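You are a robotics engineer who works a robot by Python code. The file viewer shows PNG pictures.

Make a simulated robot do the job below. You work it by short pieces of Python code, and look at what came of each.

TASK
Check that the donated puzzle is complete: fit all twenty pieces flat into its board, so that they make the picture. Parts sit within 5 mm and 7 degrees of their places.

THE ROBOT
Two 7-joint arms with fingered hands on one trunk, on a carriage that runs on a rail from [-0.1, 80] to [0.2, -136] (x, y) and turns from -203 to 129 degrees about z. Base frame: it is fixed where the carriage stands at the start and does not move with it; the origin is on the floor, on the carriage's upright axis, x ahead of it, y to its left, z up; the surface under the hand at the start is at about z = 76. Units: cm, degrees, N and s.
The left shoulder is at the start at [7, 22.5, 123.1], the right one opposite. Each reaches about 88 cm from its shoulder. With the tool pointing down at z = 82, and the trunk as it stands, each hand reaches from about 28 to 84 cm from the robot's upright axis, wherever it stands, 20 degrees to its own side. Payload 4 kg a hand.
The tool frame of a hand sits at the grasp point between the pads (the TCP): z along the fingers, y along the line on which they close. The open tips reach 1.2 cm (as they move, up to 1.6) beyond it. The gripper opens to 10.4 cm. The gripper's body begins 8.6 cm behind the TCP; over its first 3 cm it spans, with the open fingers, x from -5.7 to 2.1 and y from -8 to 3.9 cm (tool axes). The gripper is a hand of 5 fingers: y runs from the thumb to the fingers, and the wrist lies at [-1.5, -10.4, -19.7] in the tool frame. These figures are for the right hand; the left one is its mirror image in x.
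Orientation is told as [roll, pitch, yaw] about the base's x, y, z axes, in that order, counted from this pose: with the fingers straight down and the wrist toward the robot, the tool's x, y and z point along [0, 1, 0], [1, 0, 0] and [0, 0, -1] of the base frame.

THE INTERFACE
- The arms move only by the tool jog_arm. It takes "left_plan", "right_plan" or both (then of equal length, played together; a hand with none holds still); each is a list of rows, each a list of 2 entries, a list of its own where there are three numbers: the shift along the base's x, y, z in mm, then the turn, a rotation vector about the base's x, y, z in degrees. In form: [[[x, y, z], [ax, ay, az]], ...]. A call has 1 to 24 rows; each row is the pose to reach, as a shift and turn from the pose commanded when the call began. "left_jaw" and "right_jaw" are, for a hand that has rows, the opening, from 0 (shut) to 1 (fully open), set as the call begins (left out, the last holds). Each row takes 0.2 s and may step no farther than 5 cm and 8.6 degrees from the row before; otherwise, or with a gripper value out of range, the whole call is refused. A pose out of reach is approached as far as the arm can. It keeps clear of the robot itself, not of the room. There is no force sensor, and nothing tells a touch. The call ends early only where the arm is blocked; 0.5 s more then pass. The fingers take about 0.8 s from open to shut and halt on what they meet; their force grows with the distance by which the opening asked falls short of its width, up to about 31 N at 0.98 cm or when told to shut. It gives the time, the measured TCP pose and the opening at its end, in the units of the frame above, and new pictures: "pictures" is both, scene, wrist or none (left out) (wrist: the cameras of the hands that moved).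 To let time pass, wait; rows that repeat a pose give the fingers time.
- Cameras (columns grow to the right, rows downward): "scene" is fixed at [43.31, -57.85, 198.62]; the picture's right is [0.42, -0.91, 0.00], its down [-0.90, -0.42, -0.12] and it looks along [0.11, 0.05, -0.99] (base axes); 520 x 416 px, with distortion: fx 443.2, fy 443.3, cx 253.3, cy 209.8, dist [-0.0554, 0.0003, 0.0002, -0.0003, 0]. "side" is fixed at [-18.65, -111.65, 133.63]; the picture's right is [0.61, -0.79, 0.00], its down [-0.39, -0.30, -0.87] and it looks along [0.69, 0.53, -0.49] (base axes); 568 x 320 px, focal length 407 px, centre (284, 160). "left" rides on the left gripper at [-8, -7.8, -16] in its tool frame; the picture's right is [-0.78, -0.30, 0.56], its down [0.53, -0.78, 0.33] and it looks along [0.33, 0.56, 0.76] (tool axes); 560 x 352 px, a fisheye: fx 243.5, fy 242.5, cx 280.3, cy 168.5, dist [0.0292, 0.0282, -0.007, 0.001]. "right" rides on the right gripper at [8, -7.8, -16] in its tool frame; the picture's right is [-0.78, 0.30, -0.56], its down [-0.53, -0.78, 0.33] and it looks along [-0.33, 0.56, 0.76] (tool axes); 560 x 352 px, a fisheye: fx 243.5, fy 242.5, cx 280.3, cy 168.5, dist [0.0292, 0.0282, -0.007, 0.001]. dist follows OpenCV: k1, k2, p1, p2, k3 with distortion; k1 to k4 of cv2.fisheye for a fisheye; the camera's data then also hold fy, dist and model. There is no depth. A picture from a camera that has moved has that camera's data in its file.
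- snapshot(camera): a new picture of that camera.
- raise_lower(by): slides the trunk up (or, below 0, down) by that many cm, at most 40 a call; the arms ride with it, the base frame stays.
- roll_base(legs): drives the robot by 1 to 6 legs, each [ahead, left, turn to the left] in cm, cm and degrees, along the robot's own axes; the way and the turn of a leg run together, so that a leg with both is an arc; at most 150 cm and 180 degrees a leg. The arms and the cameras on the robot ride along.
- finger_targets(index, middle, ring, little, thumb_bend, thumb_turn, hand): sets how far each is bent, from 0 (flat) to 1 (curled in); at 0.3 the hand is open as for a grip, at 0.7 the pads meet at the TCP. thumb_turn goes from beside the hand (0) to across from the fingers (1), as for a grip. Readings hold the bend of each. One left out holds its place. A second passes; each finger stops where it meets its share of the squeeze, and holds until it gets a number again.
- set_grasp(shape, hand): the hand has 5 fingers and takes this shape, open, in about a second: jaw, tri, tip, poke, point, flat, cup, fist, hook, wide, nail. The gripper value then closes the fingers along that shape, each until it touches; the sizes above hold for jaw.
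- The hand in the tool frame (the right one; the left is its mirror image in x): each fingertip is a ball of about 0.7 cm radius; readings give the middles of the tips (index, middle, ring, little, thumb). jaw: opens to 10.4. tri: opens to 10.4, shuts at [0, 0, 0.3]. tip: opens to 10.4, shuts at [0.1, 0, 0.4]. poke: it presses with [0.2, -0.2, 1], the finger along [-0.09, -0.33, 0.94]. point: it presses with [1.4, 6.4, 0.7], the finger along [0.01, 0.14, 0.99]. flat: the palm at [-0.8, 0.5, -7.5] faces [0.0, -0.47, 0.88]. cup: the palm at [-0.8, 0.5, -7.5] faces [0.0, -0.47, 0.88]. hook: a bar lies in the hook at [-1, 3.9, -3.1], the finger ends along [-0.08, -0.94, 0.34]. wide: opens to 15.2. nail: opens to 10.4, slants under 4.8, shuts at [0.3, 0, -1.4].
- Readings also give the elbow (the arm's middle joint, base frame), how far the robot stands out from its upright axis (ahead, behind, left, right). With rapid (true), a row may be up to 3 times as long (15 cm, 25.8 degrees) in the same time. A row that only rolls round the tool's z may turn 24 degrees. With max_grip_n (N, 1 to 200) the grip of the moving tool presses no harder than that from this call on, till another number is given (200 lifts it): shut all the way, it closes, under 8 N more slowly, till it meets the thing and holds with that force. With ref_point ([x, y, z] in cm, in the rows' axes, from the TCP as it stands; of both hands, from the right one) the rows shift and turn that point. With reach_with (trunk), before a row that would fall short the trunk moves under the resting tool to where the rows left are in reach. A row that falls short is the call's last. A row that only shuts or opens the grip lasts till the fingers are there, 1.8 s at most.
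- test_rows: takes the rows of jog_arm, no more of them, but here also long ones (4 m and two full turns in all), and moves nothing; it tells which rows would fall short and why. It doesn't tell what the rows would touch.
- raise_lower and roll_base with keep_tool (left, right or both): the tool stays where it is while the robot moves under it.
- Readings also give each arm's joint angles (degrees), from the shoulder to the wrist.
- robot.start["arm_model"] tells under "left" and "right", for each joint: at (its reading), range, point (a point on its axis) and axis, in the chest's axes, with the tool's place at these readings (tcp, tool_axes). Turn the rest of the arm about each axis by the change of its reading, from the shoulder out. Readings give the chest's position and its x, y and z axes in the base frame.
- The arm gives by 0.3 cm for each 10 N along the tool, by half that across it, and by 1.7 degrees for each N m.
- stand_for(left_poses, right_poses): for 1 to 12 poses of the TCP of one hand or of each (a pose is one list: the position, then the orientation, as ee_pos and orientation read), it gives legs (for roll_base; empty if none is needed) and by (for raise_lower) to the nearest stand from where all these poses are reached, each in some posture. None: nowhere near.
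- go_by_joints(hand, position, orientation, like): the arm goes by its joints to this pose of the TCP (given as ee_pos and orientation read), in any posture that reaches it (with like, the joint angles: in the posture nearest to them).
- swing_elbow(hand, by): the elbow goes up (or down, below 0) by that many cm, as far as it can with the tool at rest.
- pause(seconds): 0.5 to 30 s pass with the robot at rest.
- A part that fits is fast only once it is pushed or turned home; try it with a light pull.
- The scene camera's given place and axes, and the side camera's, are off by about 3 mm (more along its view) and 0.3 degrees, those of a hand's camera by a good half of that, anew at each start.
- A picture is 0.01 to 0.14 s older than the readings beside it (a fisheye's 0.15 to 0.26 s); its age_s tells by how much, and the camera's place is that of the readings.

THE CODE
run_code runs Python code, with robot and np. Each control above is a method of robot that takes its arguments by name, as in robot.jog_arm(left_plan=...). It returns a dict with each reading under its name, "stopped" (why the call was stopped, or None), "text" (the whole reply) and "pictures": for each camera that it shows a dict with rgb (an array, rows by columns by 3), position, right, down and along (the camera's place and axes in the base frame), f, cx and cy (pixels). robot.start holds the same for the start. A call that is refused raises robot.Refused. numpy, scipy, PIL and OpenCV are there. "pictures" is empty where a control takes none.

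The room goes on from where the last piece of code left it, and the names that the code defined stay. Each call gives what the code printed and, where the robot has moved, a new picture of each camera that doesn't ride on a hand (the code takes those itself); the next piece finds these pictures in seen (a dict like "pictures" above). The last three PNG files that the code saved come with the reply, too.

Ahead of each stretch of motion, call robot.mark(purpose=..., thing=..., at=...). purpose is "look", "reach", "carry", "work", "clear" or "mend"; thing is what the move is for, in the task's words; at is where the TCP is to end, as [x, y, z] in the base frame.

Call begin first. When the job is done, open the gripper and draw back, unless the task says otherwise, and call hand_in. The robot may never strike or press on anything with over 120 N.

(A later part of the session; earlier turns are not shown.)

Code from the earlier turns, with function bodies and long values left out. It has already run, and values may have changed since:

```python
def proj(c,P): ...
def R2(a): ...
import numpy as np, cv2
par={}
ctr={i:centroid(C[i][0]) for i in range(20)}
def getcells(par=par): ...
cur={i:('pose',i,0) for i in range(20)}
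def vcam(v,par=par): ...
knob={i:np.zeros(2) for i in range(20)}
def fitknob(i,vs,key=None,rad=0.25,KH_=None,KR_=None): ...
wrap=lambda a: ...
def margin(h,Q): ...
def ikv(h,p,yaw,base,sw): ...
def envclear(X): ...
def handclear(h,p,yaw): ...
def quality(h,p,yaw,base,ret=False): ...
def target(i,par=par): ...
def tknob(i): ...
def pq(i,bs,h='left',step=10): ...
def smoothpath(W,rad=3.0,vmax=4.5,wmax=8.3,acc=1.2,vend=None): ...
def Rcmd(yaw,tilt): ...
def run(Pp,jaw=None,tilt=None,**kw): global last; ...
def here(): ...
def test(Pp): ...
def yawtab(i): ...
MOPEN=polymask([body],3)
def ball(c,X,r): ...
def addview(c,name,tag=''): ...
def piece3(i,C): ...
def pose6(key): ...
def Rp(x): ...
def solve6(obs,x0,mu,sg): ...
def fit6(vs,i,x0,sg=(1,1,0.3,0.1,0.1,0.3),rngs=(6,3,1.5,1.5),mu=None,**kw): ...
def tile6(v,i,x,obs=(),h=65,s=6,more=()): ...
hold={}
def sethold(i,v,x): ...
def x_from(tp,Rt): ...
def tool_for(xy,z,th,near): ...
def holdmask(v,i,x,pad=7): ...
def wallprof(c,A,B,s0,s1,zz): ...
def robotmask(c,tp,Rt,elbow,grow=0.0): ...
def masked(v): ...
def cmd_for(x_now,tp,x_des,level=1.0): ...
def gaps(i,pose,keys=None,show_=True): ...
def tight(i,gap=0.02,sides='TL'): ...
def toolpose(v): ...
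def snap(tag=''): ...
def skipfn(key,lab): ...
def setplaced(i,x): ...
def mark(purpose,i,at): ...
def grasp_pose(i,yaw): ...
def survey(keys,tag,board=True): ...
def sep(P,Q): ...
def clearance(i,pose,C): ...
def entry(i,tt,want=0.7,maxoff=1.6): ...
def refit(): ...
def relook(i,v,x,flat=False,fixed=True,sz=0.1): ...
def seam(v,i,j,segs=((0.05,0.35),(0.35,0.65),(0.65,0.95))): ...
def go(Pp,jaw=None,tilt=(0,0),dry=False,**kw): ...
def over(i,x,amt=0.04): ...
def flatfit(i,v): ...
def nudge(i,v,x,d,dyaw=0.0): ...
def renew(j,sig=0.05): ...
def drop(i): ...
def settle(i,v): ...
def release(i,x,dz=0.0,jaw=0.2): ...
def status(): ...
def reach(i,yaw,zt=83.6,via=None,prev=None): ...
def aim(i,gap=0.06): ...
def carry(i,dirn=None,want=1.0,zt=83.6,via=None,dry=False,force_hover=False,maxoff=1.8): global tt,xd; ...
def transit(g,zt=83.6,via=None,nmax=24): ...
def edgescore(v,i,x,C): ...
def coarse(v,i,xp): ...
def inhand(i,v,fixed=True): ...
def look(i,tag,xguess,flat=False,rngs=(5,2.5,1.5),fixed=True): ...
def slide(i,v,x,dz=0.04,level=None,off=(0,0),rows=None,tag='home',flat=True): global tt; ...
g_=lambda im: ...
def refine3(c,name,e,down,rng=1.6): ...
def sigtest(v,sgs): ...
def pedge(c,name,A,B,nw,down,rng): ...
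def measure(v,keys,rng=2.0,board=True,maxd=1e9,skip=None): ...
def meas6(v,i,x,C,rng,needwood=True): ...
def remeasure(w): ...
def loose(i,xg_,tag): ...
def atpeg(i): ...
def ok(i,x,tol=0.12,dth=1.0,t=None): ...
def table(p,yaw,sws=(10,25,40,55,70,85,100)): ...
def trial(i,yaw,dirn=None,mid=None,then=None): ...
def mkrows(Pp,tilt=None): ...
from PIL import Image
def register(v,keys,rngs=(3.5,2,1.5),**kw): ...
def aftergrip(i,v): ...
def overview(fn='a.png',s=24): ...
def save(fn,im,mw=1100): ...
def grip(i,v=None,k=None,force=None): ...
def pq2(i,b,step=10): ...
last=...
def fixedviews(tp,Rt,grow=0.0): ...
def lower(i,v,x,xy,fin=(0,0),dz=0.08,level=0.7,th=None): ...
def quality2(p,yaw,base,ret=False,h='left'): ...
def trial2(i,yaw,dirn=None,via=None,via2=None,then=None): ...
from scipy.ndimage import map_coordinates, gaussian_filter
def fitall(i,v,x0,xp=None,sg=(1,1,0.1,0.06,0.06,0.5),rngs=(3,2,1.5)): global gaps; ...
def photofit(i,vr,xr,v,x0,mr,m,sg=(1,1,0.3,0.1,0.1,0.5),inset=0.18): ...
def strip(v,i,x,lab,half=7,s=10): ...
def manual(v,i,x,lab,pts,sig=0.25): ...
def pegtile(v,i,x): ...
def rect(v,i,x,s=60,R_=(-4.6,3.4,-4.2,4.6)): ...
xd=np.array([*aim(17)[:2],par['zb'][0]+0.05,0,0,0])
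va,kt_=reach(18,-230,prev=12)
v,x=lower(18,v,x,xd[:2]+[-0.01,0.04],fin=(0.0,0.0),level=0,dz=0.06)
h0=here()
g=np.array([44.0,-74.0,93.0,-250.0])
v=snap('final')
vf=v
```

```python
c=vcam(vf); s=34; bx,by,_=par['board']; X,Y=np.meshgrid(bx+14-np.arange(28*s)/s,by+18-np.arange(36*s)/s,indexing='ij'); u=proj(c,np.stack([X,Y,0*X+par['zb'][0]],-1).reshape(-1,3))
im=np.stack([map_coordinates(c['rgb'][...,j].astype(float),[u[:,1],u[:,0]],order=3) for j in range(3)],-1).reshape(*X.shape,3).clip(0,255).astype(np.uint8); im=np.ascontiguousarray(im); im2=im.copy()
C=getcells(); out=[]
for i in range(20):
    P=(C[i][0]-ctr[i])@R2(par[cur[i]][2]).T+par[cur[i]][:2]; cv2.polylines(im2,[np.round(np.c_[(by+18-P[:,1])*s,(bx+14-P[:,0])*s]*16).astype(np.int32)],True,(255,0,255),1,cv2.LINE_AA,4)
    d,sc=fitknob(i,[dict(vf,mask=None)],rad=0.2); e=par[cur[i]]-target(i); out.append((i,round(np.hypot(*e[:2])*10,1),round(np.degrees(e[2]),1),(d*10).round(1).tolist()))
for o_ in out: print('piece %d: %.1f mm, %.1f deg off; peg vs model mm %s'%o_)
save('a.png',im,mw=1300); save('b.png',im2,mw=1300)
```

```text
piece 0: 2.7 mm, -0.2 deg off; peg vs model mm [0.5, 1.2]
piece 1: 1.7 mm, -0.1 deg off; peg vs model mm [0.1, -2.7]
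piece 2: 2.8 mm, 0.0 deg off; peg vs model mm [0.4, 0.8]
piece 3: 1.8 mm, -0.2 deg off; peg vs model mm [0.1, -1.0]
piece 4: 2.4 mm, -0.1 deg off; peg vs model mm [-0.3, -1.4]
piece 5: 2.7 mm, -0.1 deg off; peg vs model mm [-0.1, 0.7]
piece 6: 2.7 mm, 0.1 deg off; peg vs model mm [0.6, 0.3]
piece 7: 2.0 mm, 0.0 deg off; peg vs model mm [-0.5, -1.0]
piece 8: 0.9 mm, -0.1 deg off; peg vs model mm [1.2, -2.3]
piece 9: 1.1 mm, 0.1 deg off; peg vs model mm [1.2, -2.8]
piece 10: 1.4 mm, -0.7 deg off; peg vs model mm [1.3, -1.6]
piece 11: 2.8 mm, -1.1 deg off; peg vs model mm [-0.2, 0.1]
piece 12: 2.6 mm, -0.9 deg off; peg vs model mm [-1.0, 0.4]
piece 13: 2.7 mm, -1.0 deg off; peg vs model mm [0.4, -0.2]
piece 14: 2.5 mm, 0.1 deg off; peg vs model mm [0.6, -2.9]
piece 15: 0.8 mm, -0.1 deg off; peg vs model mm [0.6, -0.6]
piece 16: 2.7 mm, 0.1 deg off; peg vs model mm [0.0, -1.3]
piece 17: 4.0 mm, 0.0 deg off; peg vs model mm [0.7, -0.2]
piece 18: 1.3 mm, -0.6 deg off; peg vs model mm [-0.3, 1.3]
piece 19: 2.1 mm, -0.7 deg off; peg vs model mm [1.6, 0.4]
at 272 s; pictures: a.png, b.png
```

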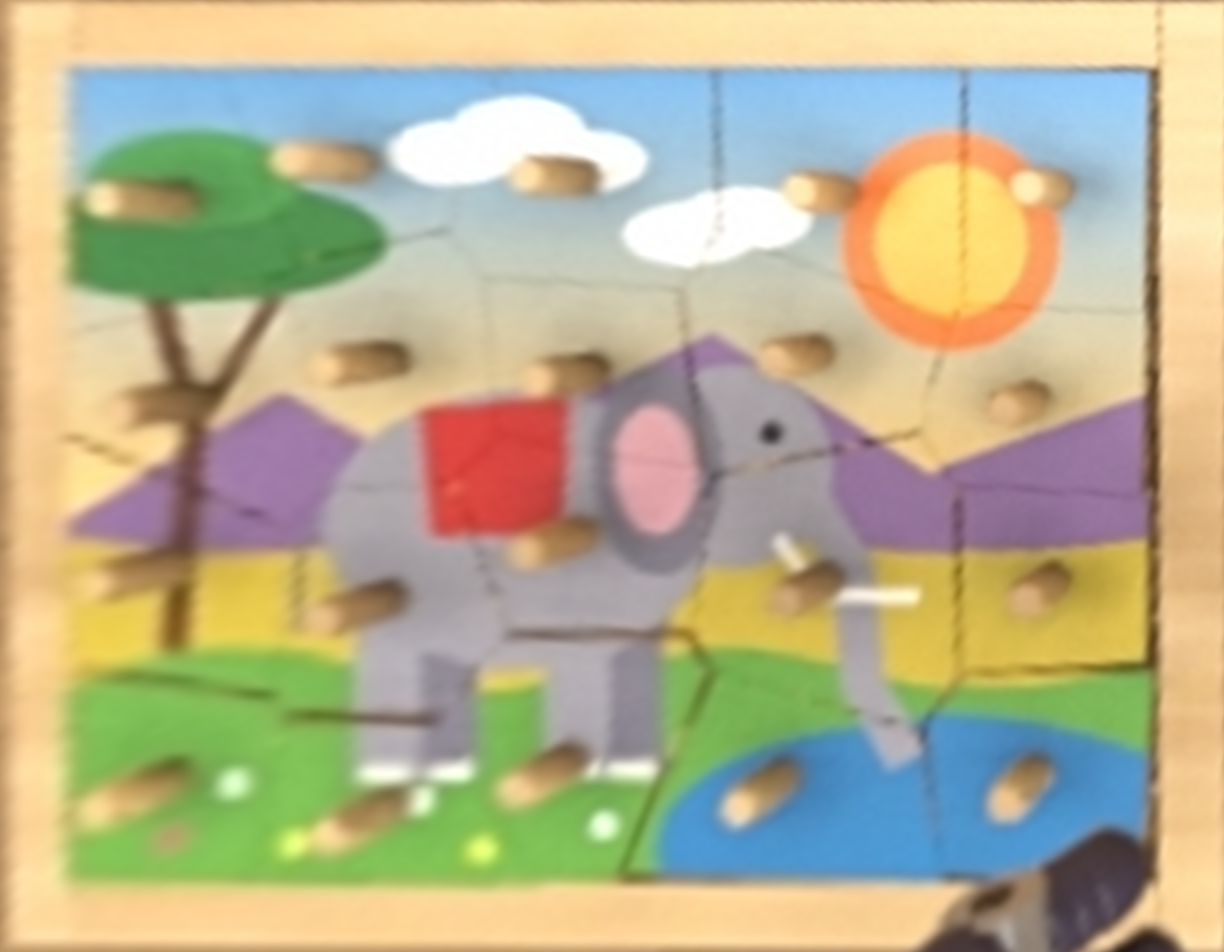

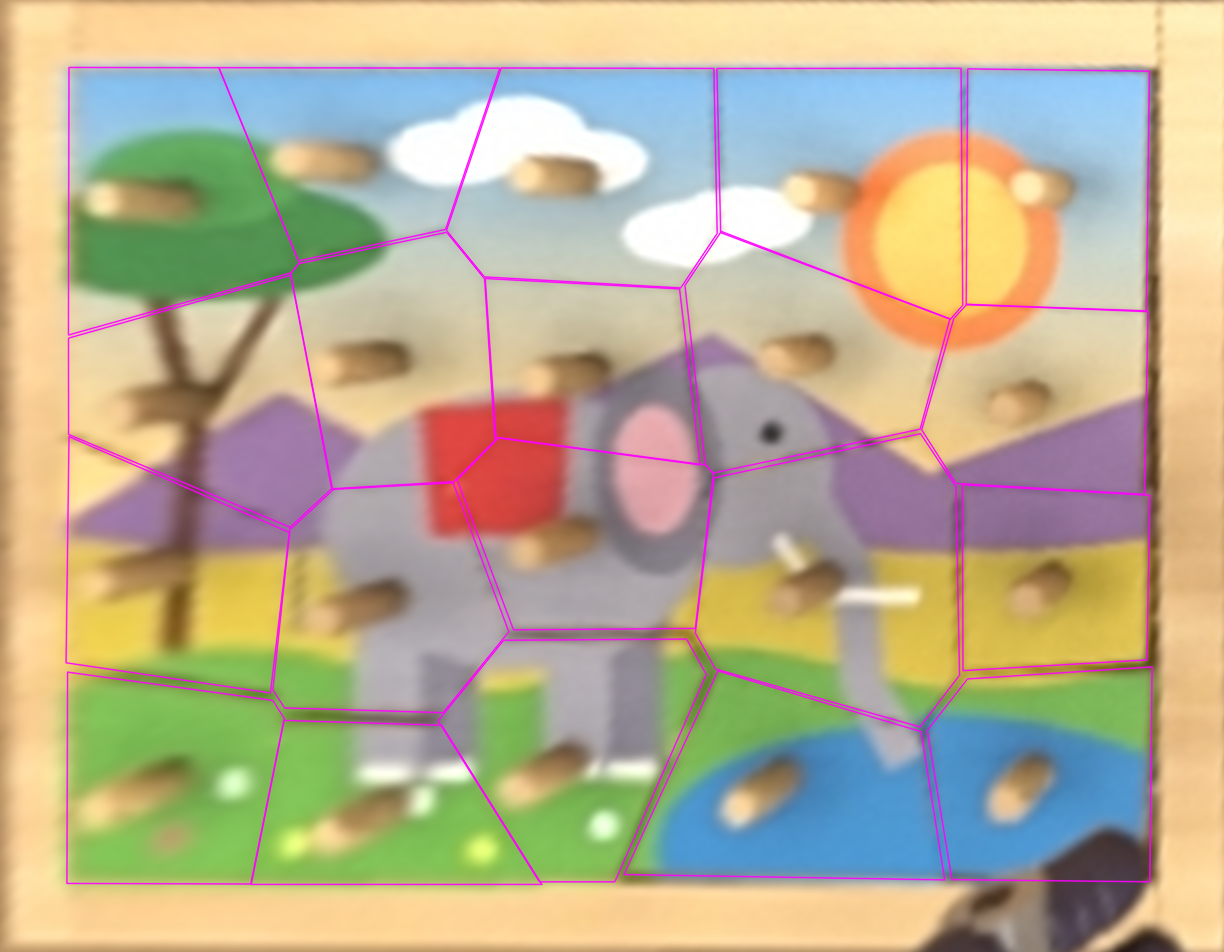

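Request:
hand_in()

```text
Handed in.
```

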